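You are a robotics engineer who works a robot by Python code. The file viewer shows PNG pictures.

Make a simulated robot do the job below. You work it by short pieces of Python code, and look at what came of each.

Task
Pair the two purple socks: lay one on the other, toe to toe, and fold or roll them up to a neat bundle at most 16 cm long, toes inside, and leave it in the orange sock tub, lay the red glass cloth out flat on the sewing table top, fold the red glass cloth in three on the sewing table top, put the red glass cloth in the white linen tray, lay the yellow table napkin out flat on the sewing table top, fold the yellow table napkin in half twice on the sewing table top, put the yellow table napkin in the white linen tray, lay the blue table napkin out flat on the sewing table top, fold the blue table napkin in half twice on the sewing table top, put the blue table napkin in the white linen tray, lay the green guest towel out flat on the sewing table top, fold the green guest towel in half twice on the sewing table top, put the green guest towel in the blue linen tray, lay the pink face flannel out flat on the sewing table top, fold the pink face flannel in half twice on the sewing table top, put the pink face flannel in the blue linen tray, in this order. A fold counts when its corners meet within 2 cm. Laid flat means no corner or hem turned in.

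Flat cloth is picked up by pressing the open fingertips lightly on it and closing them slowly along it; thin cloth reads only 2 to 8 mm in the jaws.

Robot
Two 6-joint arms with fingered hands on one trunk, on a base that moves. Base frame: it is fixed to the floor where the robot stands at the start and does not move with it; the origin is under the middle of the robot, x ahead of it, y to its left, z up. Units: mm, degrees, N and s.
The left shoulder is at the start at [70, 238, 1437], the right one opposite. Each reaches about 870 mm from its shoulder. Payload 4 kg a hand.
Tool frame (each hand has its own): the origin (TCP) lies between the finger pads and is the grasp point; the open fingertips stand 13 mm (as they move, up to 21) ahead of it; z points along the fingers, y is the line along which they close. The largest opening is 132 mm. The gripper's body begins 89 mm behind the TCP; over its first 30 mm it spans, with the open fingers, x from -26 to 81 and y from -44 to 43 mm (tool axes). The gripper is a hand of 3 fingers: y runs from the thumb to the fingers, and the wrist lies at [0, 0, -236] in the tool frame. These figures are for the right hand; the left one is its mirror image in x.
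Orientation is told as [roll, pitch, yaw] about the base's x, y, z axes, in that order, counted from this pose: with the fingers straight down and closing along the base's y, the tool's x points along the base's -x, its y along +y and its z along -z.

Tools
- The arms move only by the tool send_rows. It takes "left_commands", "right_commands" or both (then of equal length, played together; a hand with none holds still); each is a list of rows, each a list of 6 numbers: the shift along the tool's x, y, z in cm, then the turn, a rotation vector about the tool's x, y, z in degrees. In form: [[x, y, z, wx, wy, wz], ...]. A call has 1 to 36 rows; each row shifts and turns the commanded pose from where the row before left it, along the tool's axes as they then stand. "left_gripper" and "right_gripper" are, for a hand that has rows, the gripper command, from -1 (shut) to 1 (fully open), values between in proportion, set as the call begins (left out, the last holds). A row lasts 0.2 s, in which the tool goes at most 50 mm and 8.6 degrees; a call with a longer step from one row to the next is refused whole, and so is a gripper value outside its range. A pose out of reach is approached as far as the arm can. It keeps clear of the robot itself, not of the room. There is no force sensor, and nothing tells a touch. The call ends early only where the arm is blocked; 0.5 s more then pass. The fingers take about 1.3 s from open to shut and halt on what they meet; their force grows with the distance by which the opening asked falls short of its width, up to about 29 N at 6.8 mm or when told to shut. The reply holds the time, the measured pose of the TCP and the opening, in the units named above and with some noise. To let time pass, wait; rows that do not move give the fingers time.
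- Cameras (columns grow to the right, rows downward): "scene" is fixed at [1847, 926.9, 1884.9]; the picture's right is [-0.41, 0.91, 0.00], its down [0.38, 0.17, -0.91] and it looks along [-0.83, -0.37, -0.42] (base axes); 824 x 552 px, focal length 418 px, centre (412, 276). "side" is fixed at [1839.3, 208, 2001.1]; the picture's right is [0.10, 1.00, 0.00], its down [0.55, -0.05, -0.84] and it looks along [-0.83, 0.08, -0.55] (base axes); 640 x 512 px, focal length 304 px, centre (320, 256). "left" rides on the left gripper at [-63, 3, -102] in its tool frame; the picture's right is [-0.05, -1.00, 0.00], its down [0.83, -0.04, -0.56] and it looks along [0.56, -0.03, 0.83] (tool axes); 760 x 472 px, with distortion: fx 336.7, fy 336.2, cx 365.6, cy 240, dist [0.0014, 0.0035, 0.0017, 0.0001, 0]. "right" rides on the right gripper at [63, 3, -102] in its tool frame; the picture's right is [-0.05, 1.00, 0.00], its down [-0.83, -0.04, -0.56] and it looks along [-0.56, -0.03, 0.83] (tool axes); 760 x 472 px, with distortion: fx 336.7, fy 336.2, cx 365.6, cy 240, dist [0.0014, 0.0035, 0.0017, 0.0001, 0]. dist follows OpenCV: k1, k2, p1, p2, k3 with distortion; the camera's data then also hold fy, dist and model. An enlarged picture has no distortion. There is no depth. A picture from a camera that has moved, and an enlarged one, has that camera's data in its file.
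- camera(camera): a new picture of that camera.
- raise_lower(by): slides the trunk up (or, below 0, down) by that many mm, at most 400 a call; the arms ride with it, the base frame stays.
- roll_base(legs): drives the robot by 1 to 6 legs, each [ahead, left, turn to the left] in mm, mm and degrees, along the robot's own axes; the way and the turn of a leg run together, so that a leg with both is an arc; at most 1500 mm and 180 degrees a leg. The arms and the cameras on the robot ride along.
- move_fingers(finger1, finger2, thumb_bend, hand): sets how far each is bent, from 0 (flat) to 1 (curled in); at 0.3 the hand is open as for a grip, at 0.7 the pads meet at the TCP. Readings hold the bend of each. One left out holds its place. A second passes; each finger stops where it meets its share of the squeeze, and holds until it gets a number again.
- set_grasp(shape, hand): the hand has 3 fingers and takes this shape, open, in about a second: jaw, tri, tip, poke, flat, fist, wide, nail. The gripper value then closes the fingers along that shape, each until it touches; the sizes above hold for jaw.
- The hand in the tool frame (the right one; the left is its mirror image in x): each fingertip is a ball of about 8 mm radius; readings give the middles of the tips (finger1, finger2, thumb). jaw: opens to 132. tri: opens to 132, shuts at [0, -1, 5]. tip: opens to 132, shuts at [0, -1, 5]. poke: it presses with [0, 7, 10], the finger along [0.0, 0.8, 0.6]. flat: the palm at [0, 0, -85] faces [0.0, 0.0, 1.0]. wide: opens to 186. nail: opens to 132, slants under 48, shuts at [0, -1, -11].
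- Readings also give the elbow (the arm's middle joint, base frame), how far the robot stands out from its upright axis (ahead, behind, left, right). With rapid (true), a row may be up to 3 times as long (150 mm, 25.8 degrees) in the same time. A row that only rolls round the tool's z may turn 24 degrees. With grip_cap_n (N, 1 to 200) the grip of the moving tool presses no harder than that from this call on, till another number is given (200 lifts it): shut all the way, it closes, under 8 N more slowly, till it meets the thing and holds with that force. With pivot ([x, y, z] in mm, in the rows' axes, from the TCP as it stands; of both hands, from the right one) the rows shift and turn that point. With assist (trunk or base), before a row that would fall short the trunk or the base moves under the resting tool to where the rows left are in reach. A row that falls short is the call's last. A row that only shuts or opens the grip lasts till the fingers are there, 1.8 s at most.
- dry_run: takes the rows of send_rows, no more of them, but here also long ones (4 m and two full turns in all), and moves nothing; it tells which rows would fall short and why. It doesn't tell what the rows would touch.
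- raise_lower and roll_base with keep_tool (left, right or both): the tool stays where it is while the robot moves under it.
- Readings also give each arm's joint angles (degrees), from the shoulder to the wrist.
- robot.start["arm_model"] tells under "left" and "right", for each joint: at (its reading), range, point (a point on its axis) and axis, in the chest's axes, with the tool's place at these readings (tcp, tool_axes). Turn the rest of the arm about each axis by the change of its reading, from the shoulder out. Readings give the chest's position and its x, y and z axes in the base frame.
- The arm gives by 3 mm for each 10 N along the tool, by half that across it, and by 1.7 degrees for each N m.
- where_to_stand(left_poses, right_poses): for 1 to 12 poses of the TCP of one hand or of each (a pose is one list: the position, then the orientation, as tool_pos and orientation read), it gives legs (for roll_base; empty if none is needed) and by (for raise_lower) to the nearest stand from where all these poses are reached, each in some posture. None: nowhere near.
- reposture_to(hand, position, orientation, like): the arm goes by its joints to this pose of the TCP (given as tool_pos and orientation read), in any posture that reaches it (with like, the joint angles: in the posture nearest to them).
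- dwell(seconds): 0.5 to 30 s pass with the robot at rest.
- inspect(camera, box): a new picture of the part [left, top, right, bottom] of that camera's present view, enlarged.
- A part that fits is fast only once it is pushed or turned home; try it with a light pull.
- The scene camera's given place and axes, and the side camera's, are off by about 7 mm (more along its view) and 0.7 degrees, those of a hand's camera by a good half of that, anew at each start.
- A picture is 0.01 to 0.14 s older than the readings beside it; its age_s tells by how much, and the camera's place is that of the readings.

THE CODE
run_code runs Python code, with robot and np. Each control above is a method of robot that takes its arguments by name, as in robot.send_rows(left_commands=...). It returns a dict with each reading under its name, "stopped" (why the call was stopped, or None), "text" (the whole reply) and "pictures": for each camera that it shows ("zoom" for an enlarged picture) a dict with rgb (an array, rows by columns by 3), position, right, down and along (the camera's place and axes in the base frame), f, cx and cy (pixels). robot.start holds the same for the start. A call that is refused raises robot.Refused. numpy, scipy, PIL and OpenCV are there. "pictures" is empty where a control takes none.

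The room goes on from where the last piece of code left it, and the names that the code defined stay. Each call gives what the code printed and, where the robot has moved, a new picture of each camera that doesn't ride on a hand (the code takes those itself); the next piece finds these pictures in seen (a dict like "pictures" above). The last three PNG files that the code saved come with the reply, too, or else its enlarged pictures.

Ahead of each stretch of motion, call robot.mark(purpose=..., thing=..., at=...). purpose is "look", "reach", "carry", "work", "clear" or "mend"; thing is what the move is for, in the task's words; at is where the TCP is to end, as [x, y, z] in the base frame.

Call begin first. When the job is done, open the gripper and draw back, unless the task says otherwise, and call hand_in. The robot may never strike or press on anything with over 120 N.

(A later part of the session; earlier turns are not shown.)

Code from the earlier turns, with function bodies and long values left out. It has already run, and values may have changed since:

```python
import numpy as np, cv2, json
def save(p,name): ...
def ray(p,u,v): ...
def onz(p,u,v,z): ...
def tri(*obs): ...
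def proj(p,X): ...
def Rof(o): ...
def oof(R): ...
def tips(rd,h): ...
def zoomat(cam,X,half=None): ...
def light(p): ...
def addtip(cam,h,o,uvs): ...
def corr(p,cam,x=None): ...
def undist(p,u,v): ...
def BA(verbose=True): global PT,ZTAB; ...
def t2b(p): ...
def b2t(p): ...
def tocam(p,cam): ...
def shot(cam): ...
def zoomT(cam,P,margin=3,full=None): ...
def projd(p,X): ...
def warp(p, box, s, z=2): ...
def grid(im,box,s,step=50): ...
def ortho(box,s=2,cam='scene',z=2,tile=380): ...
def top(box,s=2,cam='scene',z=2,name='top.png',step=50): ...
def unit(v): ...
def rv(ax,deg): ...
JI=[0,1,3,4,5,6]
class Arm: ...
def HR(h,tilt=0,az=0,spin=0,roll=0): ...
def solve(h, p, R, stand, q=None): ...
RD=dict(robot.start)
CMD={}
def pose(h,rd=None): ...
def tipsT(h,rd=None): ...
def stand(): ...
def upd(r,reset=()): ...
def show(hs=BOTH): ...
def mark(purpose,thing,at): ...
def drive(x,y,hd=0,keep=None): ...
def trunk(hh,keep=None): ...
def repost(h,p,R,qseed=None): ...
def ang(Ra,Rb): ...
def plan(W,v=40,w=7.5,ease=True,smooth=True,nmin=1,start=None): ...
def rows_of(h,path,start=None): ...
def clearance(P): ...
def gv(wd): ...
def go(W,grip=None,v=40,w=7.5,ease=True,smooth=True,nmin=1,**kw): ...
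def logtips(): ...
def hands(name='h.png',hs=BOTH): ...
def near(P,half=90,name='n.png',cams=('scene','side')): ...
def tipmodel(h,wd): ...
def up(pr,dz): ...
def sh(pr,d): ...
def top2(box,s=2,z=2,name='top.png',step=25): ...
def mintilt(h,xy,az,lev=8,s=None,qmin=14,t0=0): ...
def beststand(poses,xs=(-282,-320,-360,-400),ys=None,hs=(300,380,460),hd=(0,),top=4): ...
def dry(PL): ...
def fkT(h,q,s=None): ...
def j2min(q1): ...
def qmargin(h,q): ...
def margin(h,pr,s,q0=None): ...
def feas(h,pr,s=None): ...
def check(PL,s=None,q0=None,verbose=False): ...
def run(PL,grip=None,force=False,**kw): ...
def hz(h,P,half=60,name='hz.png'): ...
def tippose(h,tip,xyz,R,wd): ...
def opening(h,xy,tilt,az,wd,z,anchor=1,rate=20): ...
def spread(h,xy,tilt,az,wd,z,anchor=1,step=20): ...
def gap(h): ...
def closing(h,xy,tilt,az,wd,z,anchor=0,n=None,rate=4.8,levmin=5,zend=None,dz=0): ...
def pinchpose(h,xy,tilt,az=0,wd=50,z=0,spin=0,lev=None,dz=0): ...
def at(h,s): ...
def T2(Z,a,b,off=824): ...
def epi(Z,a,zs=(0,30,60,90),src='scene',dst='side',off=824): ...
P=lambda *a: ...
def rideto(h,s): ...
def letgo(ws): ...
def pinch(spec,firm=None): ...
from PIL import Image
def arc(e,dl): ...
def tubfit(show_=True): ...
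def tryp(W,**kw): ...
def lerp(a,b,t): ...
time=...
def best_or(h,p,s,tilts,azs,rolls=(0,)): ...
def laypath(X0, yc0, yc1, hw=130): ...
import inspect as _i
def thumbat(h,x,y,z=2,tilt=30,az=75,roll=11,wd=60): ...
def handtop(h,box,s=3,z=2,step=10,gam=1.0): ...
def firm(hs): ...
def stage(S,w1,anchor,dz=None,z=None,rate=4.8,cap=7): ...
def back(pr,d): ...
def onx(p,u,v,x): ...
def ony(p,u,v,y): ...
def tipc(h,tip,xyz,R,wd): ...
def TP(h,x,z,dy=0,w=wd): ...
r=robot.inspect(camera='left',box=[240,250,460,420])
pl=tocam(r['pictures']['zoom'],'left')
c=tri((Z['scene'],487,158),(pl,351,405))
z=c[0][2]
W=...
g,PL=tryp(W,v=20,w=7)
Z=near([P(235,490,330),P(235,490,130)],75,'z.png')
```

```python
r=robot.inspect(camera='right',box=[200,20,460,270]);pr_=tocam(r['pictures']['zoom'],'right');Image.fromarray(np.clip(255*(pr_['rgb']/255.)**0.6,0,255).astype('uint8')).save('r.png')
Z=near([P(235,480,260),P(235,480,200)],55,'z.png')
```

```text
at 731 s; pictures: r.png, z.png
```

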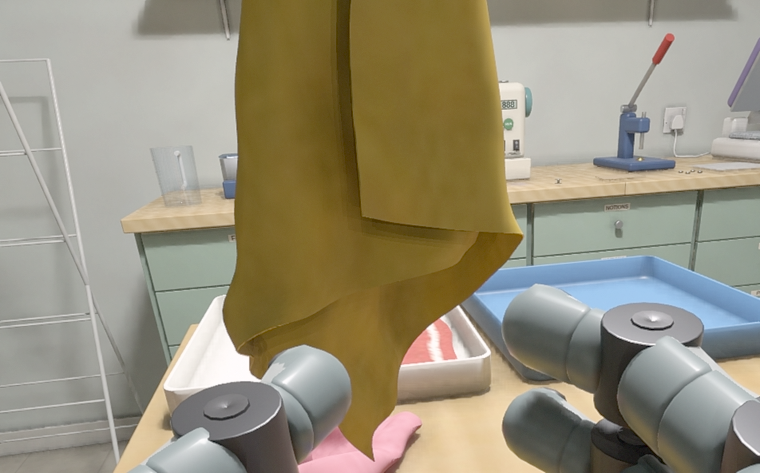

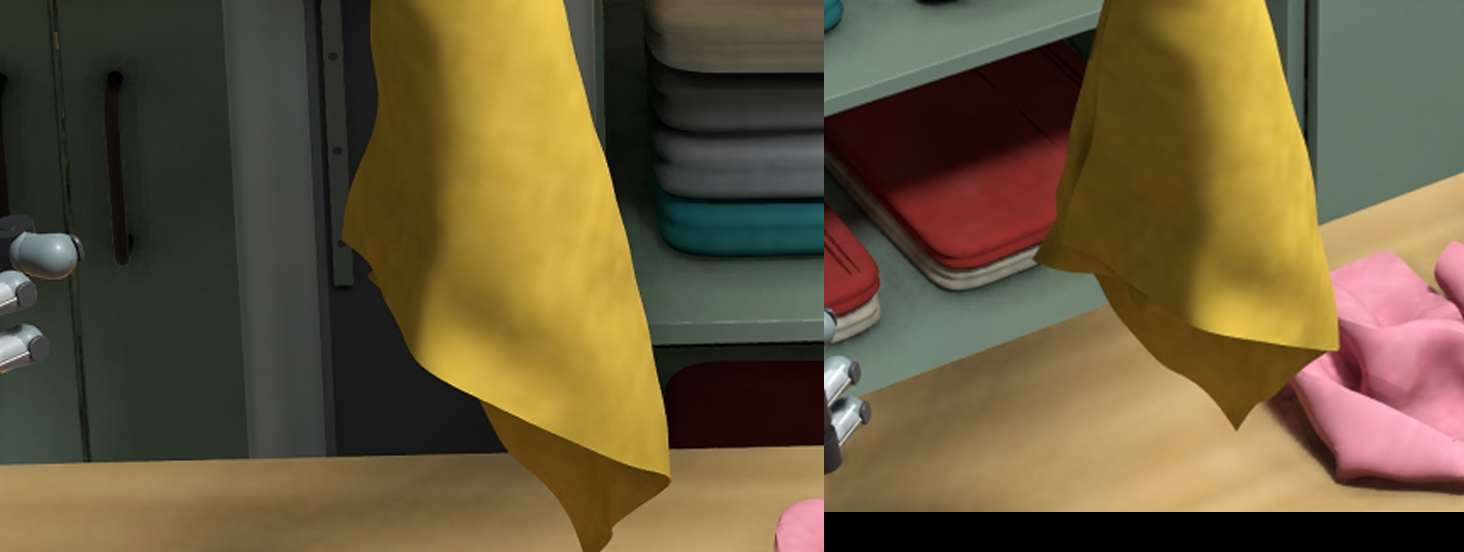

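```python
c=tri((Z['scene'],343,238),(pr_,362,217));print('corner',c,proj(Z['side'],c[0])+[824,0])
# candidates along the bottom hem of the outer flap
for uv in ((420,226),(480,232),(521,236),(352,120),(350,10)):
    o,d=ray(pr_,*uv);print(uv,[( (o+d*t).round().tolist(),proj(Z['scene'],o+d*t).round().tolist(),(proj(Z['side'],o+d*t)+[824,0]).round().tolist()) for t in (225,245,265)])
for uv in ((478,236),(400,280),(330,305),(238,345)):
    o,d=ray(pr_,*uv);print('in',uv,[( (o+d*t).round().tolist(),proj(Z['scene'],o+d*t).round().tolist(),(proj(Z['side'],o+d*t)+[824,0]).round().tolist()) for t in (245,265,285)])
```

```text
corner (array([212.6, 450.5, 232.5]), [0.4, 0.4]) [1063.2  243.3]
(420, 226) [([231.0, 436.0, 230.0], [303.0, 271.0], [1055.0, 280.0]), ([234.0, 456.0, 227.0], [355.0, 281.0], [1098.0, 275.0]), ([237.0, 475.0, 224.0], [408.0, 292.0], [1140.0, 270.0])]
(480, 232) [([251.0, 432.0, 227.0], [288.0, 305.0], [1068.0, 313.0]), ([256.0, 451.0, 224.0], [340.0, 319.0], [1112.0, 310.0]), ([261.0, 470.0, 220.0], [392.0, 332.0], [1155.0, 308.0])]
(521, 236) [([264.0, 428.0, 225.0], [275.0, 328.0], [1074.0, 335.0]), ([270.0, 446.0, 222.0], [326.0, 344.0], [1119.0, 335.0]), ([276.0, 465.0, 218.0], [377.0, 360.0], [1164.0, 334.0])]
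(352, 120) [([212.0, 441.0, 263.0], [315.0, 167.0], [1042.0, 194.0]), ([213.0, 461.0, 263.0], [368.0, 168.0], [1083.0, 181.0]), ([215.0, 481.0, 263.0], [421.0, 169.0], [1124.0, 169.0])]
(350, 10) [([215.0, 439.0, 293.0], [306.0, 101.0], [1038.0, 143.0]), ([216.0, 459.0, 295.0], [359.0, 96.0], [1080.0, 127.0]), ([218.0, 479.0, 298.0], [412.0, 91.0], [1121.0, 110.0])]
in (478, 236) [([255.0, 451.0, 222.0], [340.0, 321.0], [1111.0, 312.0]), ([260.0, 470.0, 219.0], [392.0, 334.0], [1154.0, 310.0]), ([264.0, 489.0, 215.0], [444.0, 348.0], [1197.0, 307.0])]
in (400, 280) [([225.0, 453.0, 208.0], [352.0, 312.0], [1084.0, 299.0]), ([227.0, 473.0, 203.0], [403.0, 324.0], [1124.0, 296.0]), ([230.0, 492.0, 199.0], [455.0, 337.0], [1164.0, 293.0])]
in (330, 305) [([198.0, 453.0, 201.0], [355.0, 291.0], [1056.0, 280.0]), ([198.0, 473.0, 196.0], [406.0, 302.0], [1093.0, 275.0]), ([198.0, 492.0, 191.0], [457.0, 312.0], [1130.0, 271.0])]
in (238, 345) [([163.0, 448.0, 191.0], [346.0, 268.0], [1010.0, 261.0]), ([160.0, 467.0, 185.0], [395.0, 276.0], [1044.0, 255.0]), ([158.0, 486.0, 179.0], [444.0, 285.0], [1077.0, 249.0])]
at 731 s; pictures: none, as the robot has not moved
```

```python
Rg=HR('right',108,42,0,0);wd=28
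def TH_(x,y,z,w=wd,R=Rg,h='right'): return tipc(h,2,[x,y,z],R,w)
W={'right':[(P(185,375,215),HR('right',104,58,0,0)),TH_(176,440,224),TH_(196,457,234)]}
g,PL=tryp(W,v=[28,22,10])
print(g,len(PL['right']))
if g: run(PL,grip={'right':wd})
time.sleep(1)
show(['right']);print(tipsT('right'))
r=robot.inspect(camera='right',box=[180,40,520,300]);pr_=tocam(r['pictures']['zoom'],'right');Image.fromarray(np.clip(255*(pr_['rgb']/255.)**0.6,0,255).astype('uint8')).save('r.png')
Z=near([P(215,455,260),P(215,455,210)],55,'z.png')
```

```text
right rows 10 ikerr 0.0 clear 90 maxdq 12 min|q5| 41 margins [ 76.  -5.  50.  58.  36. 163.] q [ 14. -14.  91.  87. -41.   1.]
right hand would fall short: row 6, 7, 8, 9 (row 6: the arm would meet the robot's body; short by 5.0 mm and 2.0 degrees; the last pose is in reach with the trunk moved by 200.0 mm; with assist the robot looks for a place from which the rows are in reach)
righ
False 10
right tcp [214.6 328.5 214.6] err [-0.4 -1.5 -0.4] ang 0.0 w 28.3 tipz [219.  195.2 207.4] q [ 40.  11.  56. 106. -84.   5.]
stand [-439.   444.1   -0.5  403.7] t 726.1
[[237.6 328.4 227. ]
 [238.4 331.  203.2]
 [191.6 338.2 215.4]]
at 731 s; pictures: scene, side, r.png, z.png
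```

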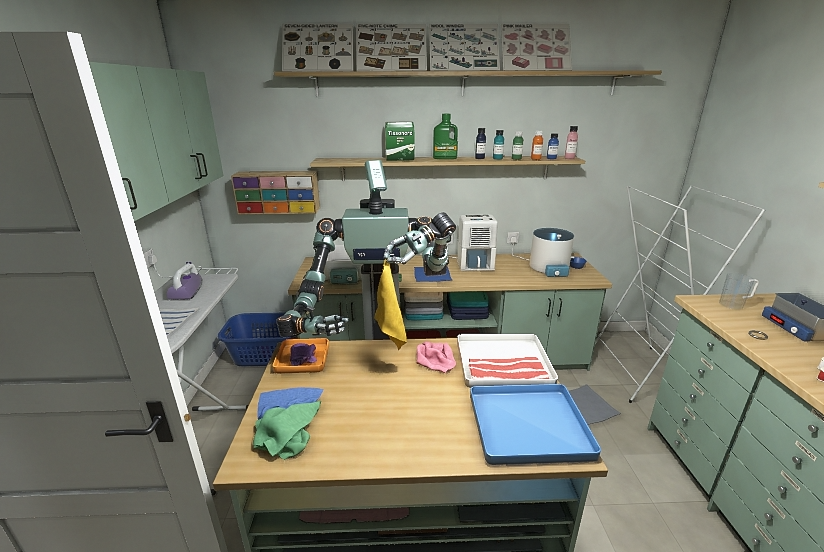

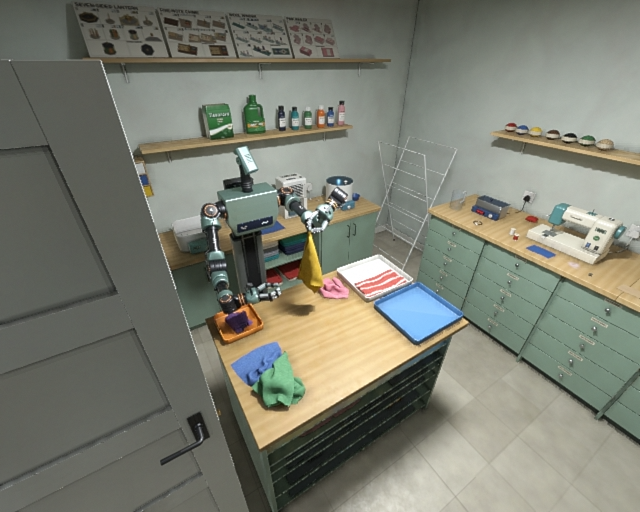

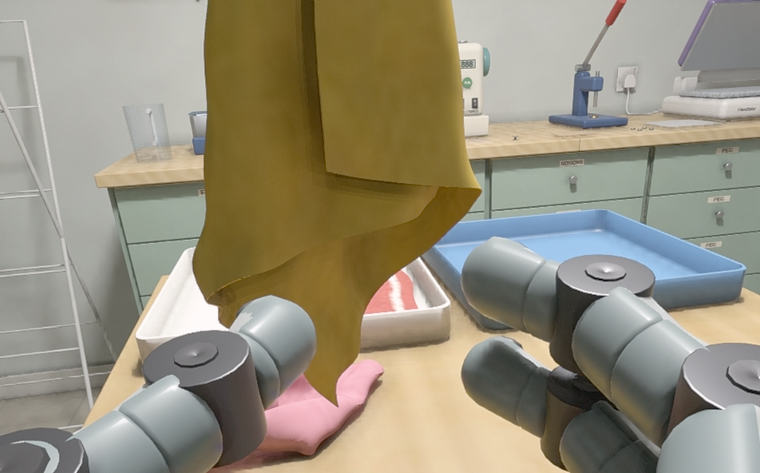

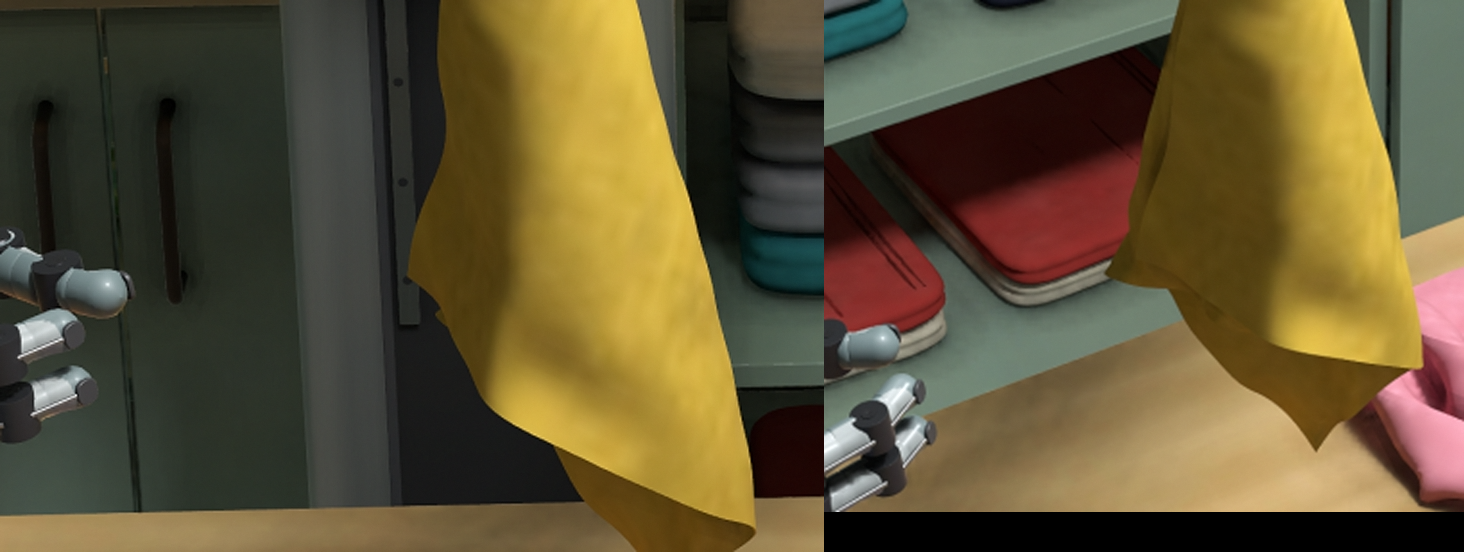

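```python
Rg=HR('right',108,66,0,0)
W={'left':[(P(230,510,485),HR('left',66,45,138,0))],'right':[(P(200,372,222),Rg)]}
g,PL=tryp(W,v=12,w=4)
print(g,len(PL['right']))
if g: run(PL)
time.sleep(2)
show(['left','right']);print(tipsT('right'),gap('left'))
r=robot.inspect(camera='right',box=[200,10,540,270]);pr_=tocam(r['pictures']['zoom'],'right');Image.fromarray(np.clip(255*(pr_['rgb']/255.)**0.6,0,255).astype('uint8')).save('r.png')
Z=near([P(235,455,260),P(235,455,210)],55,'z.png')
```

```text
True 8
left tcp [229.  511.6 485.1] err [-1.   1.6  0.1] ang 0.2 w 0.2 tipz [468.  485.8 474. ] q [ 66.  -2.  94.  38. -99. -62.]
right tcp [199.9 371.3 220.3] err [-0.1 -0.7 -1.7] ang 0.3 w 28.3 tipz [225.4 202.4 213.9] q [ 26.   4.  74. 110. -66.   2.]
stand [-439.1  444.1   -0.5  403.7] t 733.5
[[221.4 364.5 233.4]
 [224.4 370.5 210.4]
 [179.3 385.4 221.9]] [6.4 8.3]
at 734 s; pictures: scene, side, r.png, z.png
```

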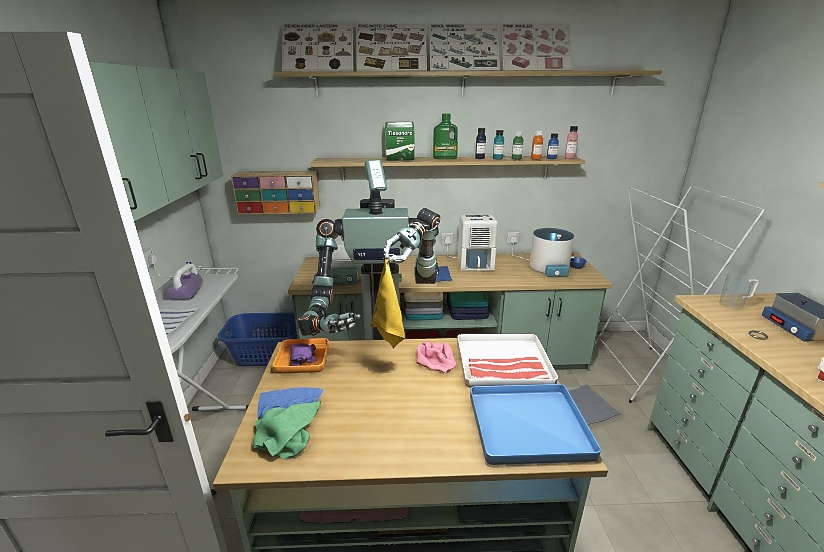

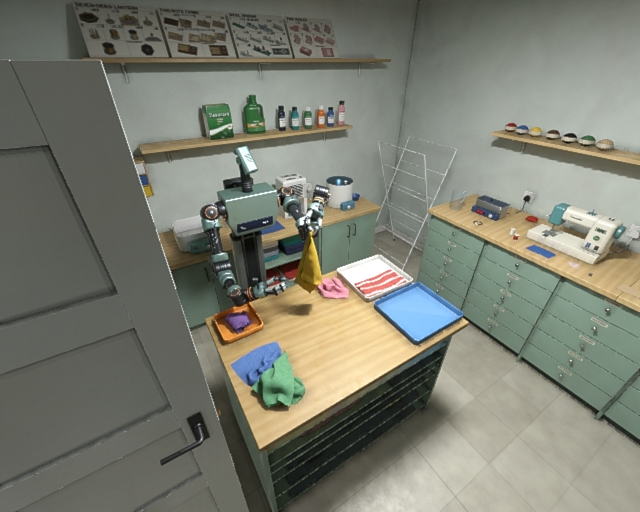

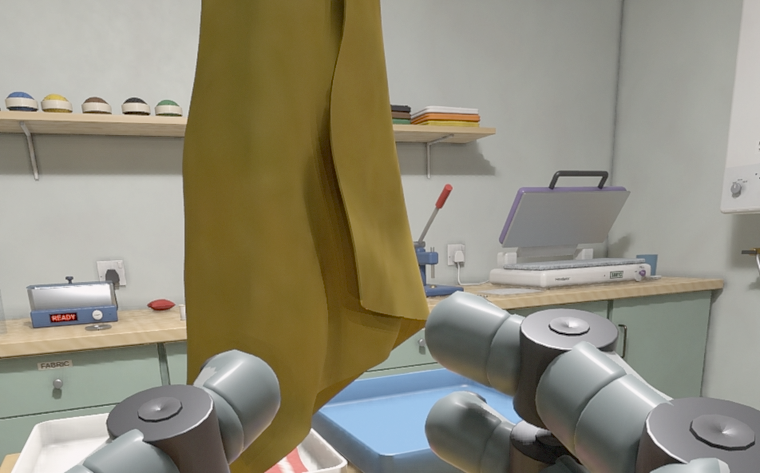

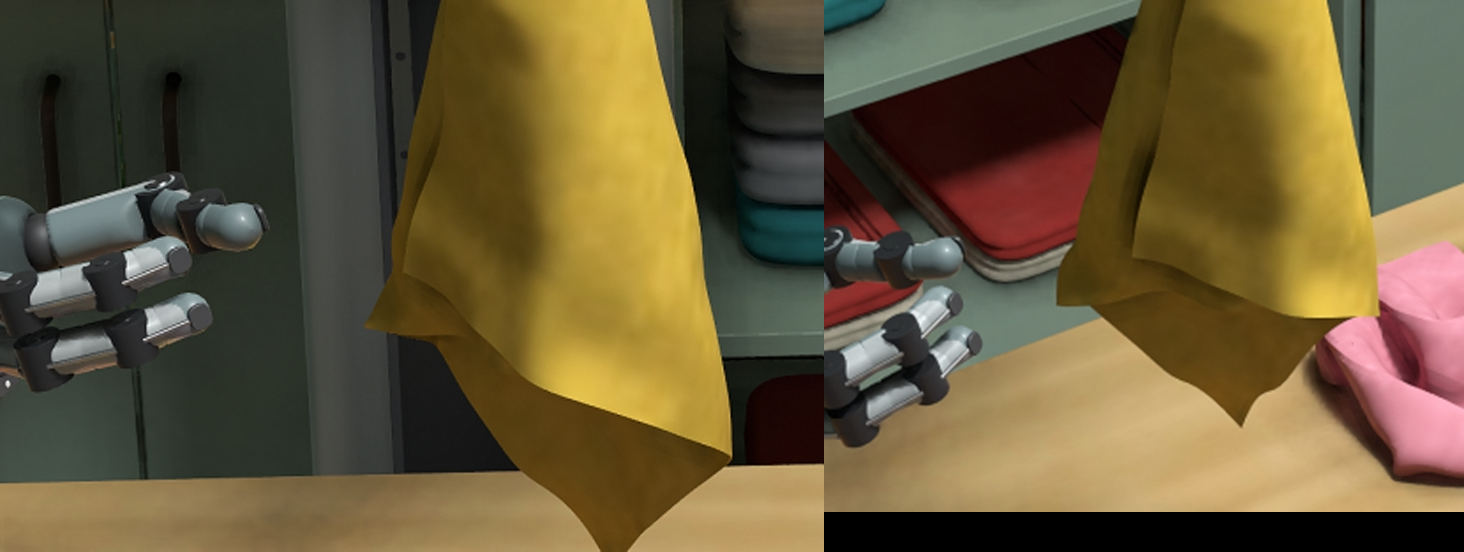

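```python
c=tri((Z['scene'],405,272),(Z['side'],1134-824,257),(pr_,361,303));print('corner',c)
print('hem up',tri((Z['side'],1158-824,140),(pr_,333,165)),tri((Z['scene'],440,140),(Z['side'],1160-824,140)))
print('bottom hem',T2(Z,(470,325),(1205,280)),T2(Z,(540,385),(1280,310)))
print('near lobe',T2(Z,(366,327),(1058,305)))
print('inner hem',T2(Z,(440,335),(1130,297)),T2(Z,(470,335),(1165,295)))
for uv in ((320,400),(350,380)):
    o,d=ray(pr_,*uv);print('in',uv,[( (o+d*t).round().tolist(),proj(Z['scene'],o+d*t).round().tolist(),(proj(Z['side'],o+d*t)+[824,0]).round().tolist()) for t in (200,215,230)])
```

```text
corner (array([232.6, 449.4, 233.7]), [0.4, 0.4, 0.2])
hem up (array([228.7, 466.2, 281.7]), [4.1, 4.1]) (array([232.6, 464.1, 288.5]), [1.2, 1.2])
bottom hem (array([253.3, 472.9, 224.5]), [0.6, 0.6]) (array([274.5, 497.6, 212.1]), [0.6, 0.6])
near lobe (array([194.2, 431.2, 188.7]), [0.0, 0.0])
inner hem (array([210.1, 459. , 193.3]), [0.7, 0.7]) (array([222.2, 470.2, 199.2]), [1.7, 1.7])
in (320, 400) [([214.0, 443.0, 204.0], [394.0, 318.0], [1102.0, 292.0]), ([218.0, 457.0, 201.0], [432.0, 332.0], [1135.0, 294.0]), ([223.0, 471.0, 197.0], [470.0, 346.0], [1167.0, 296.0])]
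in (350, 380) [([224.0, 441.0, 210.0], [386.0, 318.0], [1108.0, 296.0]), ([229.0, 455.0, 207.0], [424.0, 332.0], [1142.0, 298.0]), ([234.0, 468.0, 204.0], [462.0, 347.0], [1175.0, 300.0])]
at 734 s; pictures: none, as the robot has not moved
```

```python
import inspect as _ins
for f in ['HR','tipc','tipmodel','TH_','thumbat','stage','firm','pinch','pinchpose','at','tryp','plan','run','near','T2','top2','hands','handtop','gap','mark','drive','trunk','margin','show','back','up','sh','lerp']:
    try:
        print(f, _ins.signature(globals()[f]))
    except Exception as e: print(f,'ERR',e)
show(['left','right']); print(stand())
Z=near([(232,450,234)],120,'y0.png')
```

```text
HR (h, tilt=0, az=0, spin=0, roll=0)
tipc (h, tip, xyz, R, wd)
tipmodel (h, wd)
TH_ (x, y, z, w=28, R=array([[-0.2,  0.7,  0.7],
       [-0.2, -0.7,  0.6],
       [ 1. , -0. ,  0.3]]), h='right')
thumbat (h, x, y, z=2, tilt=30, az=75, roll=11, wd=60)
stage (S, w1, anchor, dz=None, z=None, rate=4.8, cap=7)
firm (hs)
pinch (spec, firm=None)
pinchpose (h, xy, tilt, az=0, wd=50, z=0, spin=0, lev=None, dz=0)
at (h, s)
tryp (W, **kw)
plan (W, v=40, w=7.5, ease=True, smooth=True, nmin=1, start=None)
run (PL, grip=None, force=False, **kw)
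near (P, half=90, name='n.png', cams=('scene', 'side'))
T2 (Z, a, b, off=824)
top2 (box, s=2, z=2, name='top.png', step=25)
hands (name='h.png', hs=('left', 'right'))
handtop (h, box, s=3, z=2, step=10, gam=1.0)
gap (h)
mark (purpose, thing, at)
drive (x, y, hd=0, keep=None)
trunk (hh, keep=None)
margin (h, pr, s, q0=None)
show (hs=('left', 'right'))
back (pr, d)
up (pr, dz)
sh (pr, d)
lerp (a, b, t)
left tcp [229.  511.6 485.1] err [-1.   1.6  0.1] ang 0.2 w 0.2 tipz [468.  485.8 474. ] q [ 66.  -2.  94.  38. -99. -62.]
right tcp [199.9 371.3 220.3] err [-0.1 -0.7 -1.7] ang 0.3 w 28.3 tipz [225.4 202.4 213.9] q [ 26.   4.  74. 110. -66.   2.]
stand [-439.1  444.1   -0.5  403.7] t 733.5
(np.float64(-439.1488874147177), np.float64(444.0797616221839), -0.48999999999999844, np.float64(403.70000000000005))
at 734 s; pictures: y0.png
```

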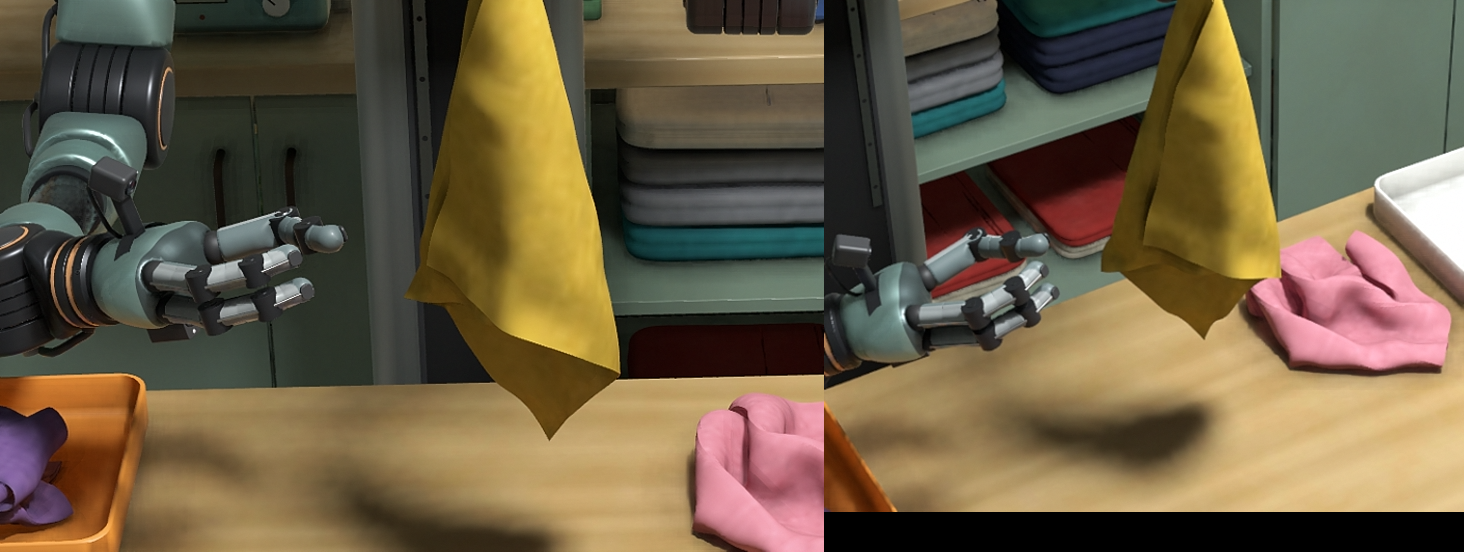

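```python
hands(name='h.png',hs=('right',))
print(np.round(CMD['right'][1],2), CMD['right'][0])
print(tipsT('right'))
for wd in (28,20,10,0): print(wd, np.round(tipmodel('right',wd),1).tolist())
import dis
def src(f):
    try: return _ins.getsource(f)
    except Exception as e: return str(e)
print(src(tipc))
print(T2(Z,(417,270),(1142-824+824,245)))
```

```text
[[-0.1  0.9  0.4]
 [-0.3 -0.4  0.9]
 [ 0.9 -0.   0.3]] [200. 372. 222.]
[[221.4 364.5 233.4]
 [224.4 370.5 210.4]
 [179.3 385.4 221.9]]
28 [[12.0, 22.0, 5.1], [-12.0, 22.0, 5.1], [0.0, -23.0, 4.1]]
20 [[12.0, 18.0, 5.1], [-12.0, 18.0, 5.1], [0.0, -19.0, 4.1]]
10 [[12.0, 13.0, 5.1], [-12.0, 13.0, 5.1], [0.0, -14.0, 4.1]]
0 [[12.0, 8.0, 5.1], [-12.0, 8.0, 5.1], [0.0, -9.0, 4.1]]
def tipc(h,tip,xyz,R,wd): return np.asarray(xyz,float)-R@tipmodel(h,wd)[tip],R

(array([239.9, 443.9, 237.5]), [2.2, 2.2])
at 734 s; pictures: h.png
```

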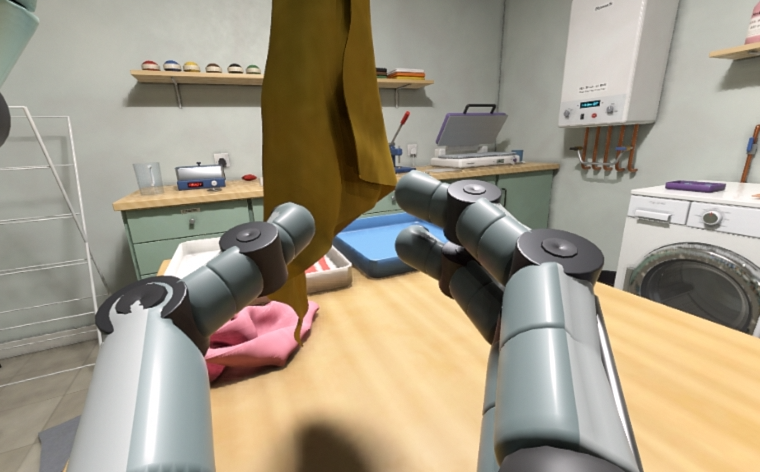

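```python
r=_i(camera='right',box=[260,60,440,280]) if False else robot.inspect(camera='right',box=[230,70,480,270])
from PIL import Image
im=r['pictures']['zoom']['rgb'].astype(float)
im=(255*(im/255)**0.6).astype('uint8')
Image.fromarray(im).save('z.png'); print(im.shape)
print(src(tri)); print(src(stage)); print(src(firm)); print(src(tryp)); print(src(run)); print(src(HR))
```

```text
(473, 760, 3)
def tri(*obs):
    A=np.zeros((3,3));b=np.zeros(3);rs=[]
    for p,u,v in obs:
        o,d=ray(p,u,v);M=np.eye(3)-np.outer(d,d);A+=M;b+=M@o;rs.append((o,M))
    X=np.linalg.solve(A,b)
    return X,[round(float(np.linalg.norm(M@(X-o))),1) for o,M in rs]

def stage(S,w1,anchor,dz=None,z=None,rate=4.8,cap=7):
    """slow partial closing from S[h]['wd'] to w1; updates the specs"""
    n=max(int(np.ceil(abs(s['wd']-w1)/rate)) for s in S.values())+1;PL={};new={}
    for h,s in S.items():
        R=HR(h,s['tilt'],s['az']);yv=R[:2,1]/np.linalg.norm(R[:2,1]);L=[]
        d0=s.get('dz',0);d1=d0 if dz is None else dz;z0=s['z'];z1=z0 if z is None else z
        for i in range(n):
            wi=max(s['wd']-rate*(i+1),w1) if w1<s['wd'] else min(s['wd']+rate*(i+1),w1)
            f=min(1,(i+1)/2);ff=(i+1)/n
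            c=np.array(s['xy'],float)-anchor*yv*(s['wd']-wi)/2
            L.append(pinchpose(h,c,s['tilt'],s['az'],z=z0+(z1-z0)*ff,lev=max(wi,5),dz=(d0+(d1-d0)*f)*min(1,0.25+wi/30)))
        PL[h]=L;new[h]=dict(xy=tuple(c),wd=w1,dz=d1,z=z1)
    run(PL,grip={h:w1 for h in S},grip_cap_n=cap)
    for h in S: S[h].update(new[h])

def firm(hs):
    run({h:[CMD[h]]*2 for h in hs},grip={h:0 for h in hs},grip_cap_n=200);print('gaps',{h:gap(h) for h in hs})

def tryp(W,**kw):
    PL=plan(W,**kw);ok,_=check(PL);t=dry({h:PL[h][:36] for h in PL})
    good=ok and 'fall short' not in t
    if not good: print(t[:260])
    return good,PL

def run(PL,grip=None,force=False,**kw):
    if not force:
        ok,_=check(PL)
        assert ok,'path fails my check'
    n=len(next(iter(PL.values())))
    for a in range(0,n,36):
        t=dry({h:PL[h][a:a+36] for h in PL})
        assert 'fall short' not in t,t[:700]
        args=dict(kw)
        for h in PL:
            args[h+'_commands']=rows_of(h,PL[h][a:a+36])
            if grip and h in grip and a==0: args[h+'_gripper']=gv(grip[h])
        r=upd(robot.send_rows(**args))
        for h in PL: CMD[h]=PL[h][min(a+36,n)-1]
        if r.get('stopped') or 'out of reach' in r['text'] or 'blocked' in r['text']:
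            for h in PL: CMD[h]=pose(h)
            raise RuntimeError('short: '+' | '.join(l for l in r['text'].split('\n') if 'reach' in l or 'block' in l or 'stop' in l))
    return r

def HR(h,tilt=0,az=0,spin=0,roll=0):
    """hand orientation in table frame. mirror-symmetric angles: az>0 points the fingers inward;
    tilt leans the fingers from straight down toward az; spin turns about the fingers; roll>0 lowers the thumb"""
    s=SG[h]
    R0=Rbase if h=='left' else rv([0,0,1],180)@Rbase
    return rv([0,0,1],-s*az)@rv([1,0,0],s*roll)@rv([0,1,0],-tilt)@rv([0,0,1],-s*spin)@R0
at 734 s; pictures: z.png
```

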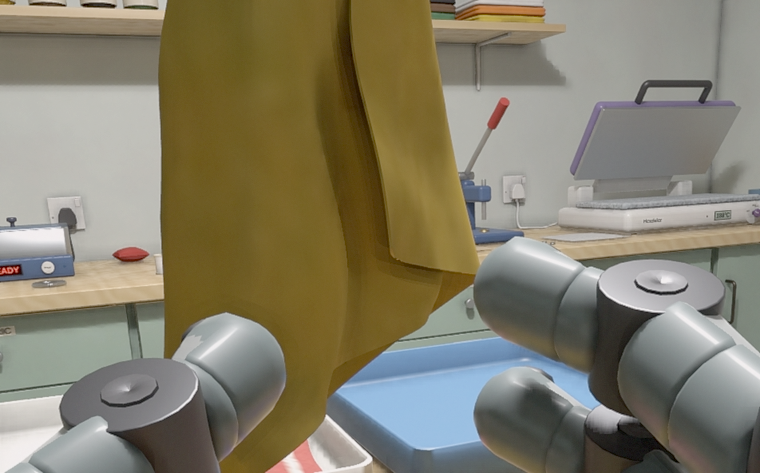

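```python
mark('reach','yellow table napkin',(255,465,245))
W={'right':[tipc('right',2,(205,430,229),Rg,28),tipc('right',2,(224,455,239),Rg,28),tipc('right',2,(231,463,243),Rg,28)]}
g,PL=tryp(W,v=14,w=6)
print(g,len(PL['right']))
if g: run(PL)
show(['right']); print(tipsT('right'))
Z=near([(232,450,234)],90,'y0.png')
r=robot.inspect(camera='right',box=[230,90,480,290])
im=r['pictures']['zoom']['rgb'].astype(float);Image.fromarray((255*(im/255)**0.6).astype('uint8')).save('z.png')
```

```text
True 8
right tcp [249.8 449.7 240.3] err [-0.6 -0.3 -1.4] ang 0.3 w 28.3 tipz [245.3 222.4 233.9] q [ 37.  -5.  60. 103. -64.  -2.]
stand [-439.2  444.3   -0.5  403.7] t 736.4
[[271.4 443.  253.3]
 [274.3 448.9 230.4]
 [229.3 463.8 241.9]]
at 737 s; pictures: scene, side, y0.png, z.png
```

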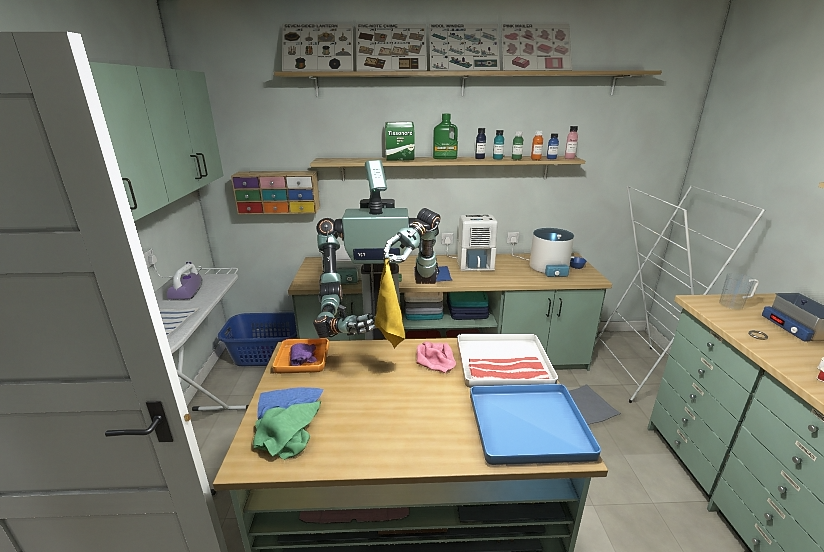

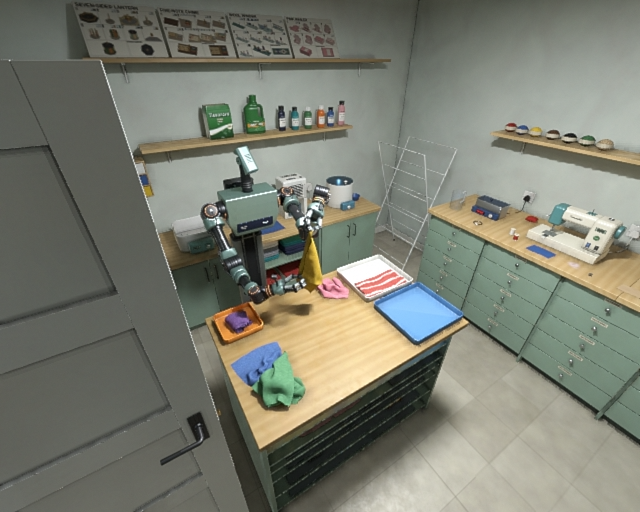

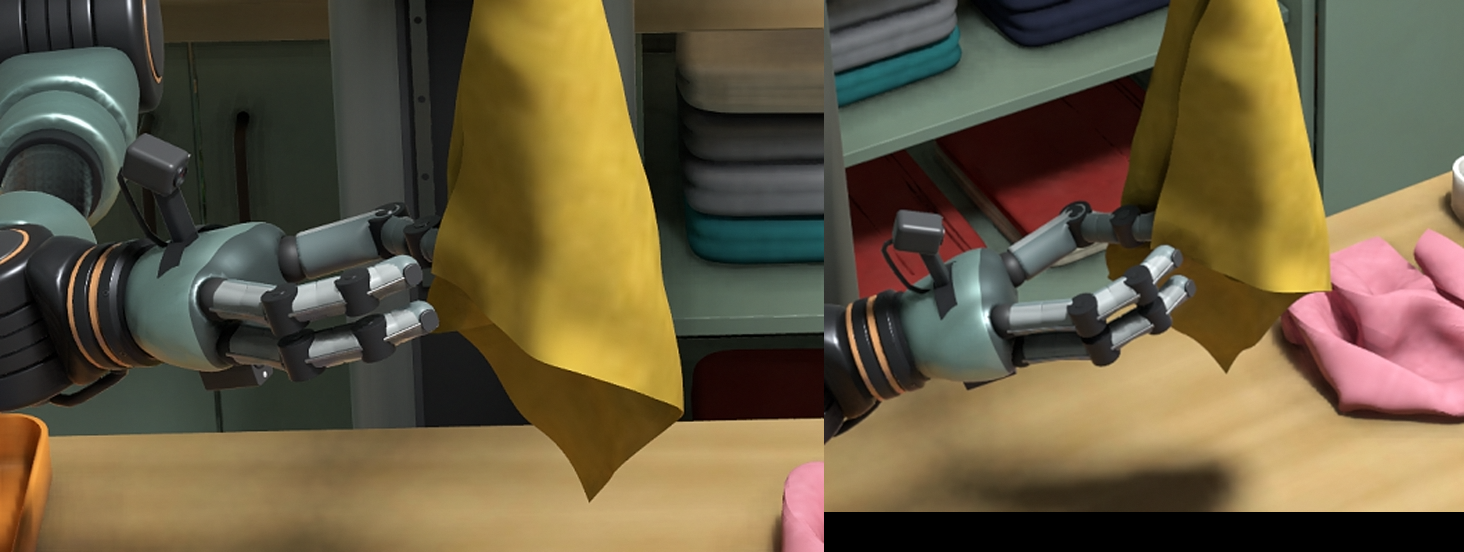

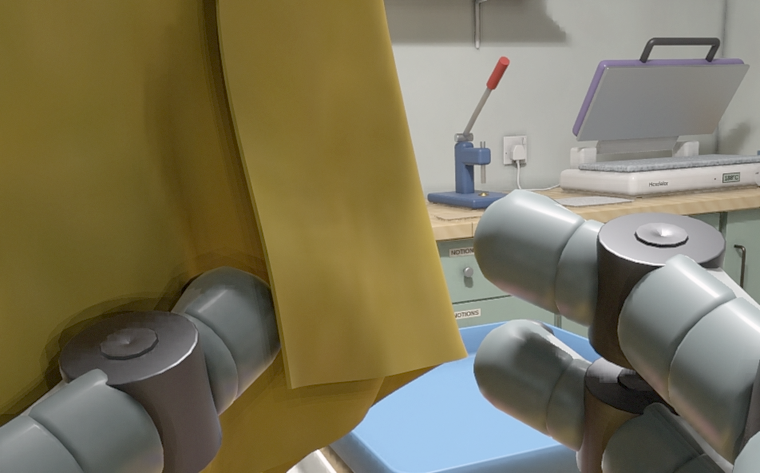

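```python
W={'right':[tipc('right',2,(239,472,246),Rg,28)]}
g,PL=tryp(W,v=8,w=6)
run(PL)
# close with the thumb anchored
L=[tipc('right',2,(239,472,246),Rg,w) for w in (21,14,7,2,2)]
run({'right':L},grip={'right':0},grip_cap_n=12)
firm(['right'])
show(['right']); print(tipsT('right'))
Z=near([(240,460,244)],90,'y0.png')
r=robot.inspect(camera='right',box=[230,90,480,290])
im=r['pictures']['zoom']['rgb'].astype(float);Image.fromarray((255*(im/255)**0.6).astype('uint8')).save('z.png')
```

```text
gaps {'right': array([10. ,  8.6])}
right tcp [246.1 465.4 244.8] err [-0.5  1.   0.1] ang 0.2 w 0.0 tipz [250.1 226.7 238.5] q [ 36.  -7.  62. 101. -62.  -1.]
stand [-439.6  444.5   -0.5  403. ] t 740.9
[[250.7 465.  258.1]
 [252.3 471.8 234.7]
 [242.9 471.9 246.5]]
at 741 s; pictures: scene, side, y0.png, z.png
```

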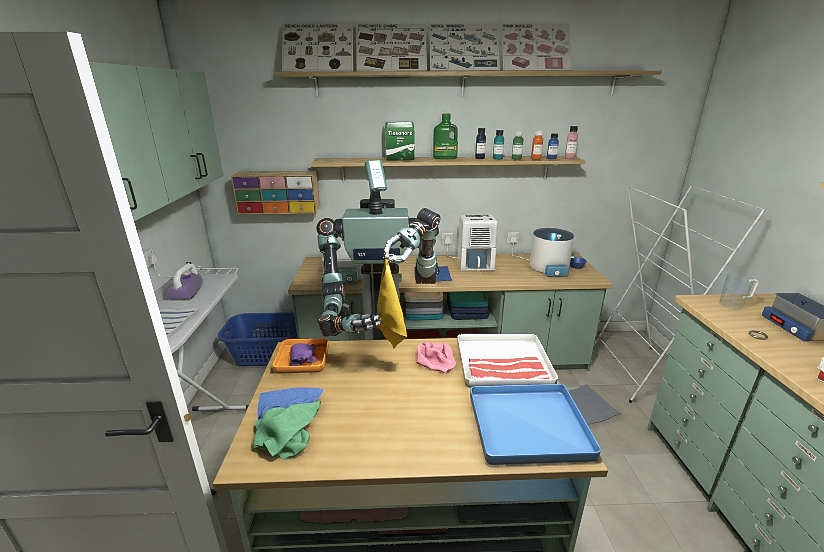

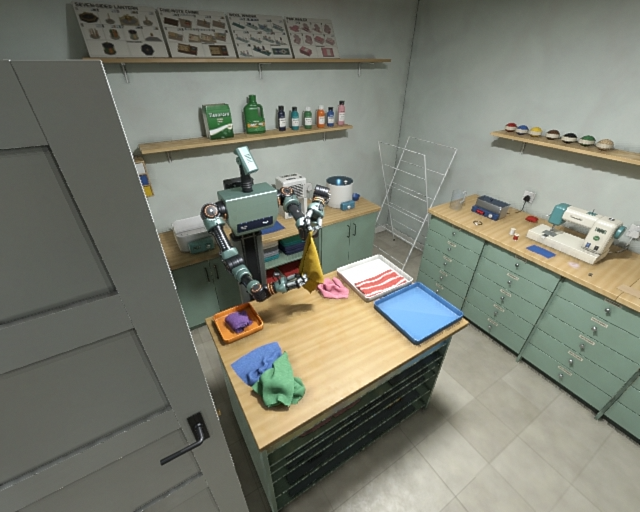

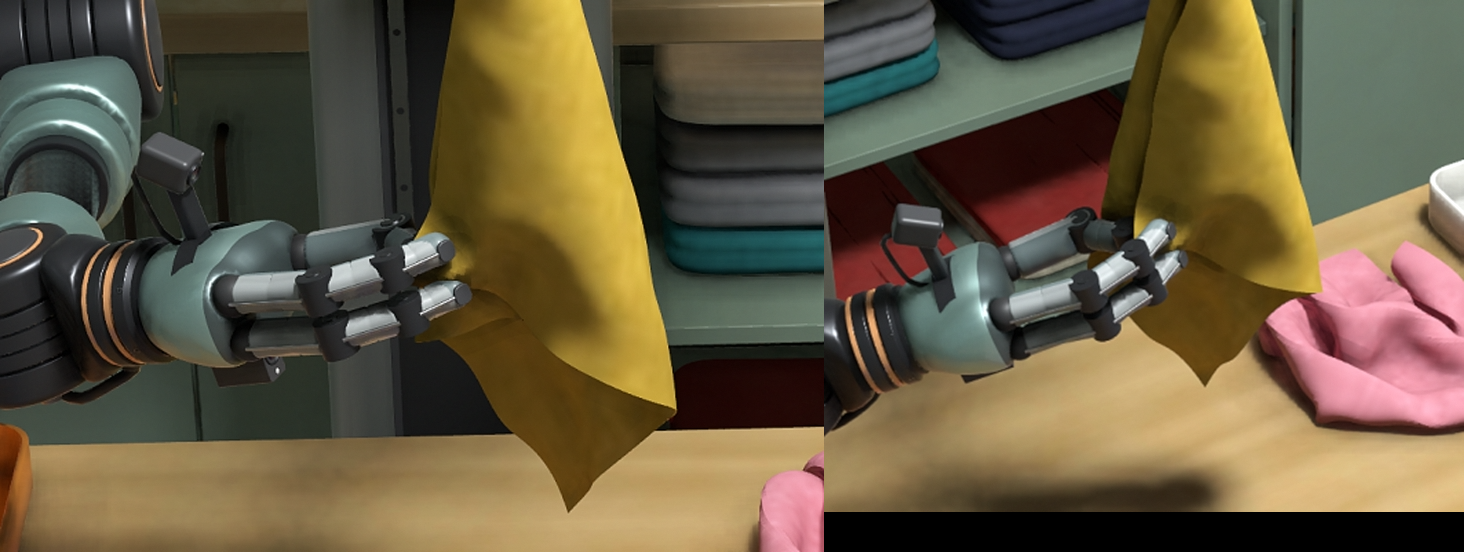

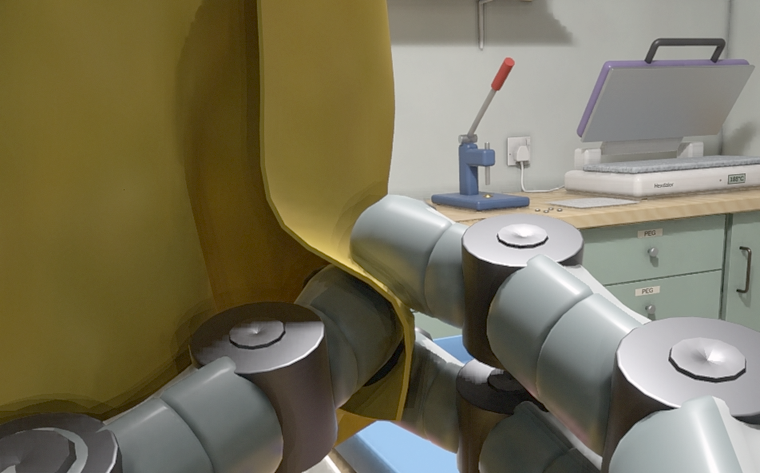

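```python
Z=near([(232,510,470)],60,'y0.png')
r=robot.inspect(camera='left',box=[200,130,520,400])
im=r['pictures']['zoom']['rgb'].astype(float);Image.fromarray((255*(im/255)**0.6).astype('uint8')).save('z.png')
print(tipsT('left')); print(np.round(CMD['left'][1],2))
```

```text
[[222.4 502.2 477.7]
 [238.8 507.  495.4]
 [232.  511.8 483.6]]
[[ 0.7 -0.3  0.7]
 [ 0.3 -0.7 -0.7]
 [ 0.7  0.6 -0.4]]
at 741 s; pictures: y0.png, z.png
```

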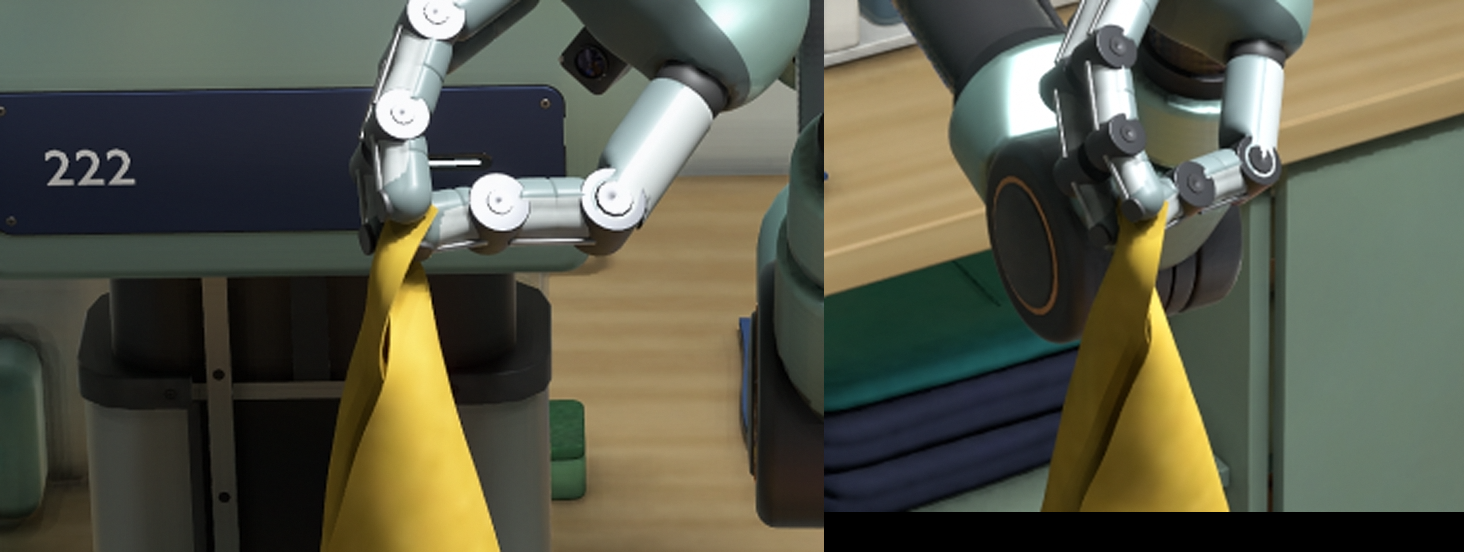

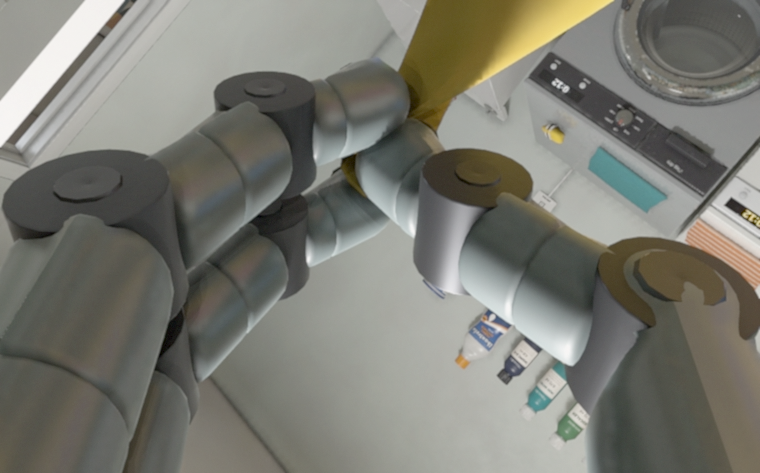

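```python
am=robot.start['arm_model']
for h in ['left','right']: print(h, am[h]['range'], RD[h+'_joint angles'])
print(JI); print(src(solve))
s=(-520,435,0,402)
for h in ['left','right']:
    print(h)
    for xy in [(60,435),(120,435),(170,435),(220,435)]:
        print(xy,[ (az,int(margin(h,pinchpose(h,xy,8,az,60,1),s))) for az in (-120,-90,-60,-45,-20,0,20,45,70,90,110,135,160)])
```

```text
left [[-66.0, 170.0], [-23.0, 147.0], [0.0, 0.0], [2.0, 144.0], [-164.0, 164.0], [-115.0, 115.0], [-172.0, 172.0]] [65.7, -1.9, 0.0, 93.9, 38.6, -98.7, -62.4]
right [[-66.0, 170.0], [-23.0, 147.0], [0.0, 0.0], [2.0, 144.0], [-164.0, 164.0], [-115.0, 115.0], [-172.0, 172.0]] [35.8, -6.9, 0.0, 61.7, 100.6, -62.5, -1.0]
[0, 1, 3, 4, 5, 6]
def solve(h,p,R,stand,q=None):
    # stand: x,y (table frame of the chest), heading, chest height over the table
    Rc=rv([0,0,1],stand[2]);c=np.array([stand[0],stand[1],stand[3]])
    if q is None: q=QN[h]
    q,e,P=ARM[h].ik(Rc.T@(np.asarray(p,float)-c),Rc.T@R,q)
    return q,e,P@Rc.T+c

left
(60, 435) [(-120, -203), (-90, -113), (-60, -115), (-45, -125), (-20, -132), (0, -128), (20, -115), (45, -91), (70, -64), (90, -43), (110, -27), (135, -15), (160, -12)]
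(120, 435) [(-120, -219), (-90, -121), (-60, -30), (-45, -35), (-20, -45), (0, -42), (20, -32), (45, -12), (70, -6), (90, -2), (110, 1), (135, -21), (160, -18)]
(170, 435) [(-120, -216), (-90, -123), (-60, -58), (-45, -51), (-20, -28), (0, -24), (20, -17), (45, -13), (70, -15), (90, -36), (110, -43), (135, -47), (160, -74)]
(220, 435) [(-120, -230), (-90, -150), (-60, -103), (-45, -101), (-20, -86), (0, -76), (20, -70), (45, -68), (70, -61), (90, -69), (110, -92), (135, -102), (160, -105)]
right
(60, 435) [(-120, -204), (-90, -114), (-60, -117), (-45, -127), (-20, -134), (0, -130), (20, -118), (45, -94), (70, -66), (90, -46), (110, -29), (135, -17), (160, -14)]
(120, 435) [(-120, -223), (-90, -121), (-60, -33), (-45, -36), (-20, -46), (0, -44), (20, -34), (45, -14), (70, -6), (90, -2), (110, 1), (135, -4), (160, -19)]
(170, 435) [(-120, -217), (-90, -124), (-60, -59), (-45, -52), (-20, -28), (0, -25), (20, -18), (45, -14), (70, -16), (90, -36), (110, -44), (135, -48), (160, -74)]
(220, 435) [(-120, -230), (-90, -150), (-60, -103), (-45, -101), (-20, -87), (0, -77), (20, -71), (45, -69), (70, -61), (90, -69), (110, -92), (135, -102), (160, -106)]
at 741 s; pictures: none, as the robot has not moved
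```

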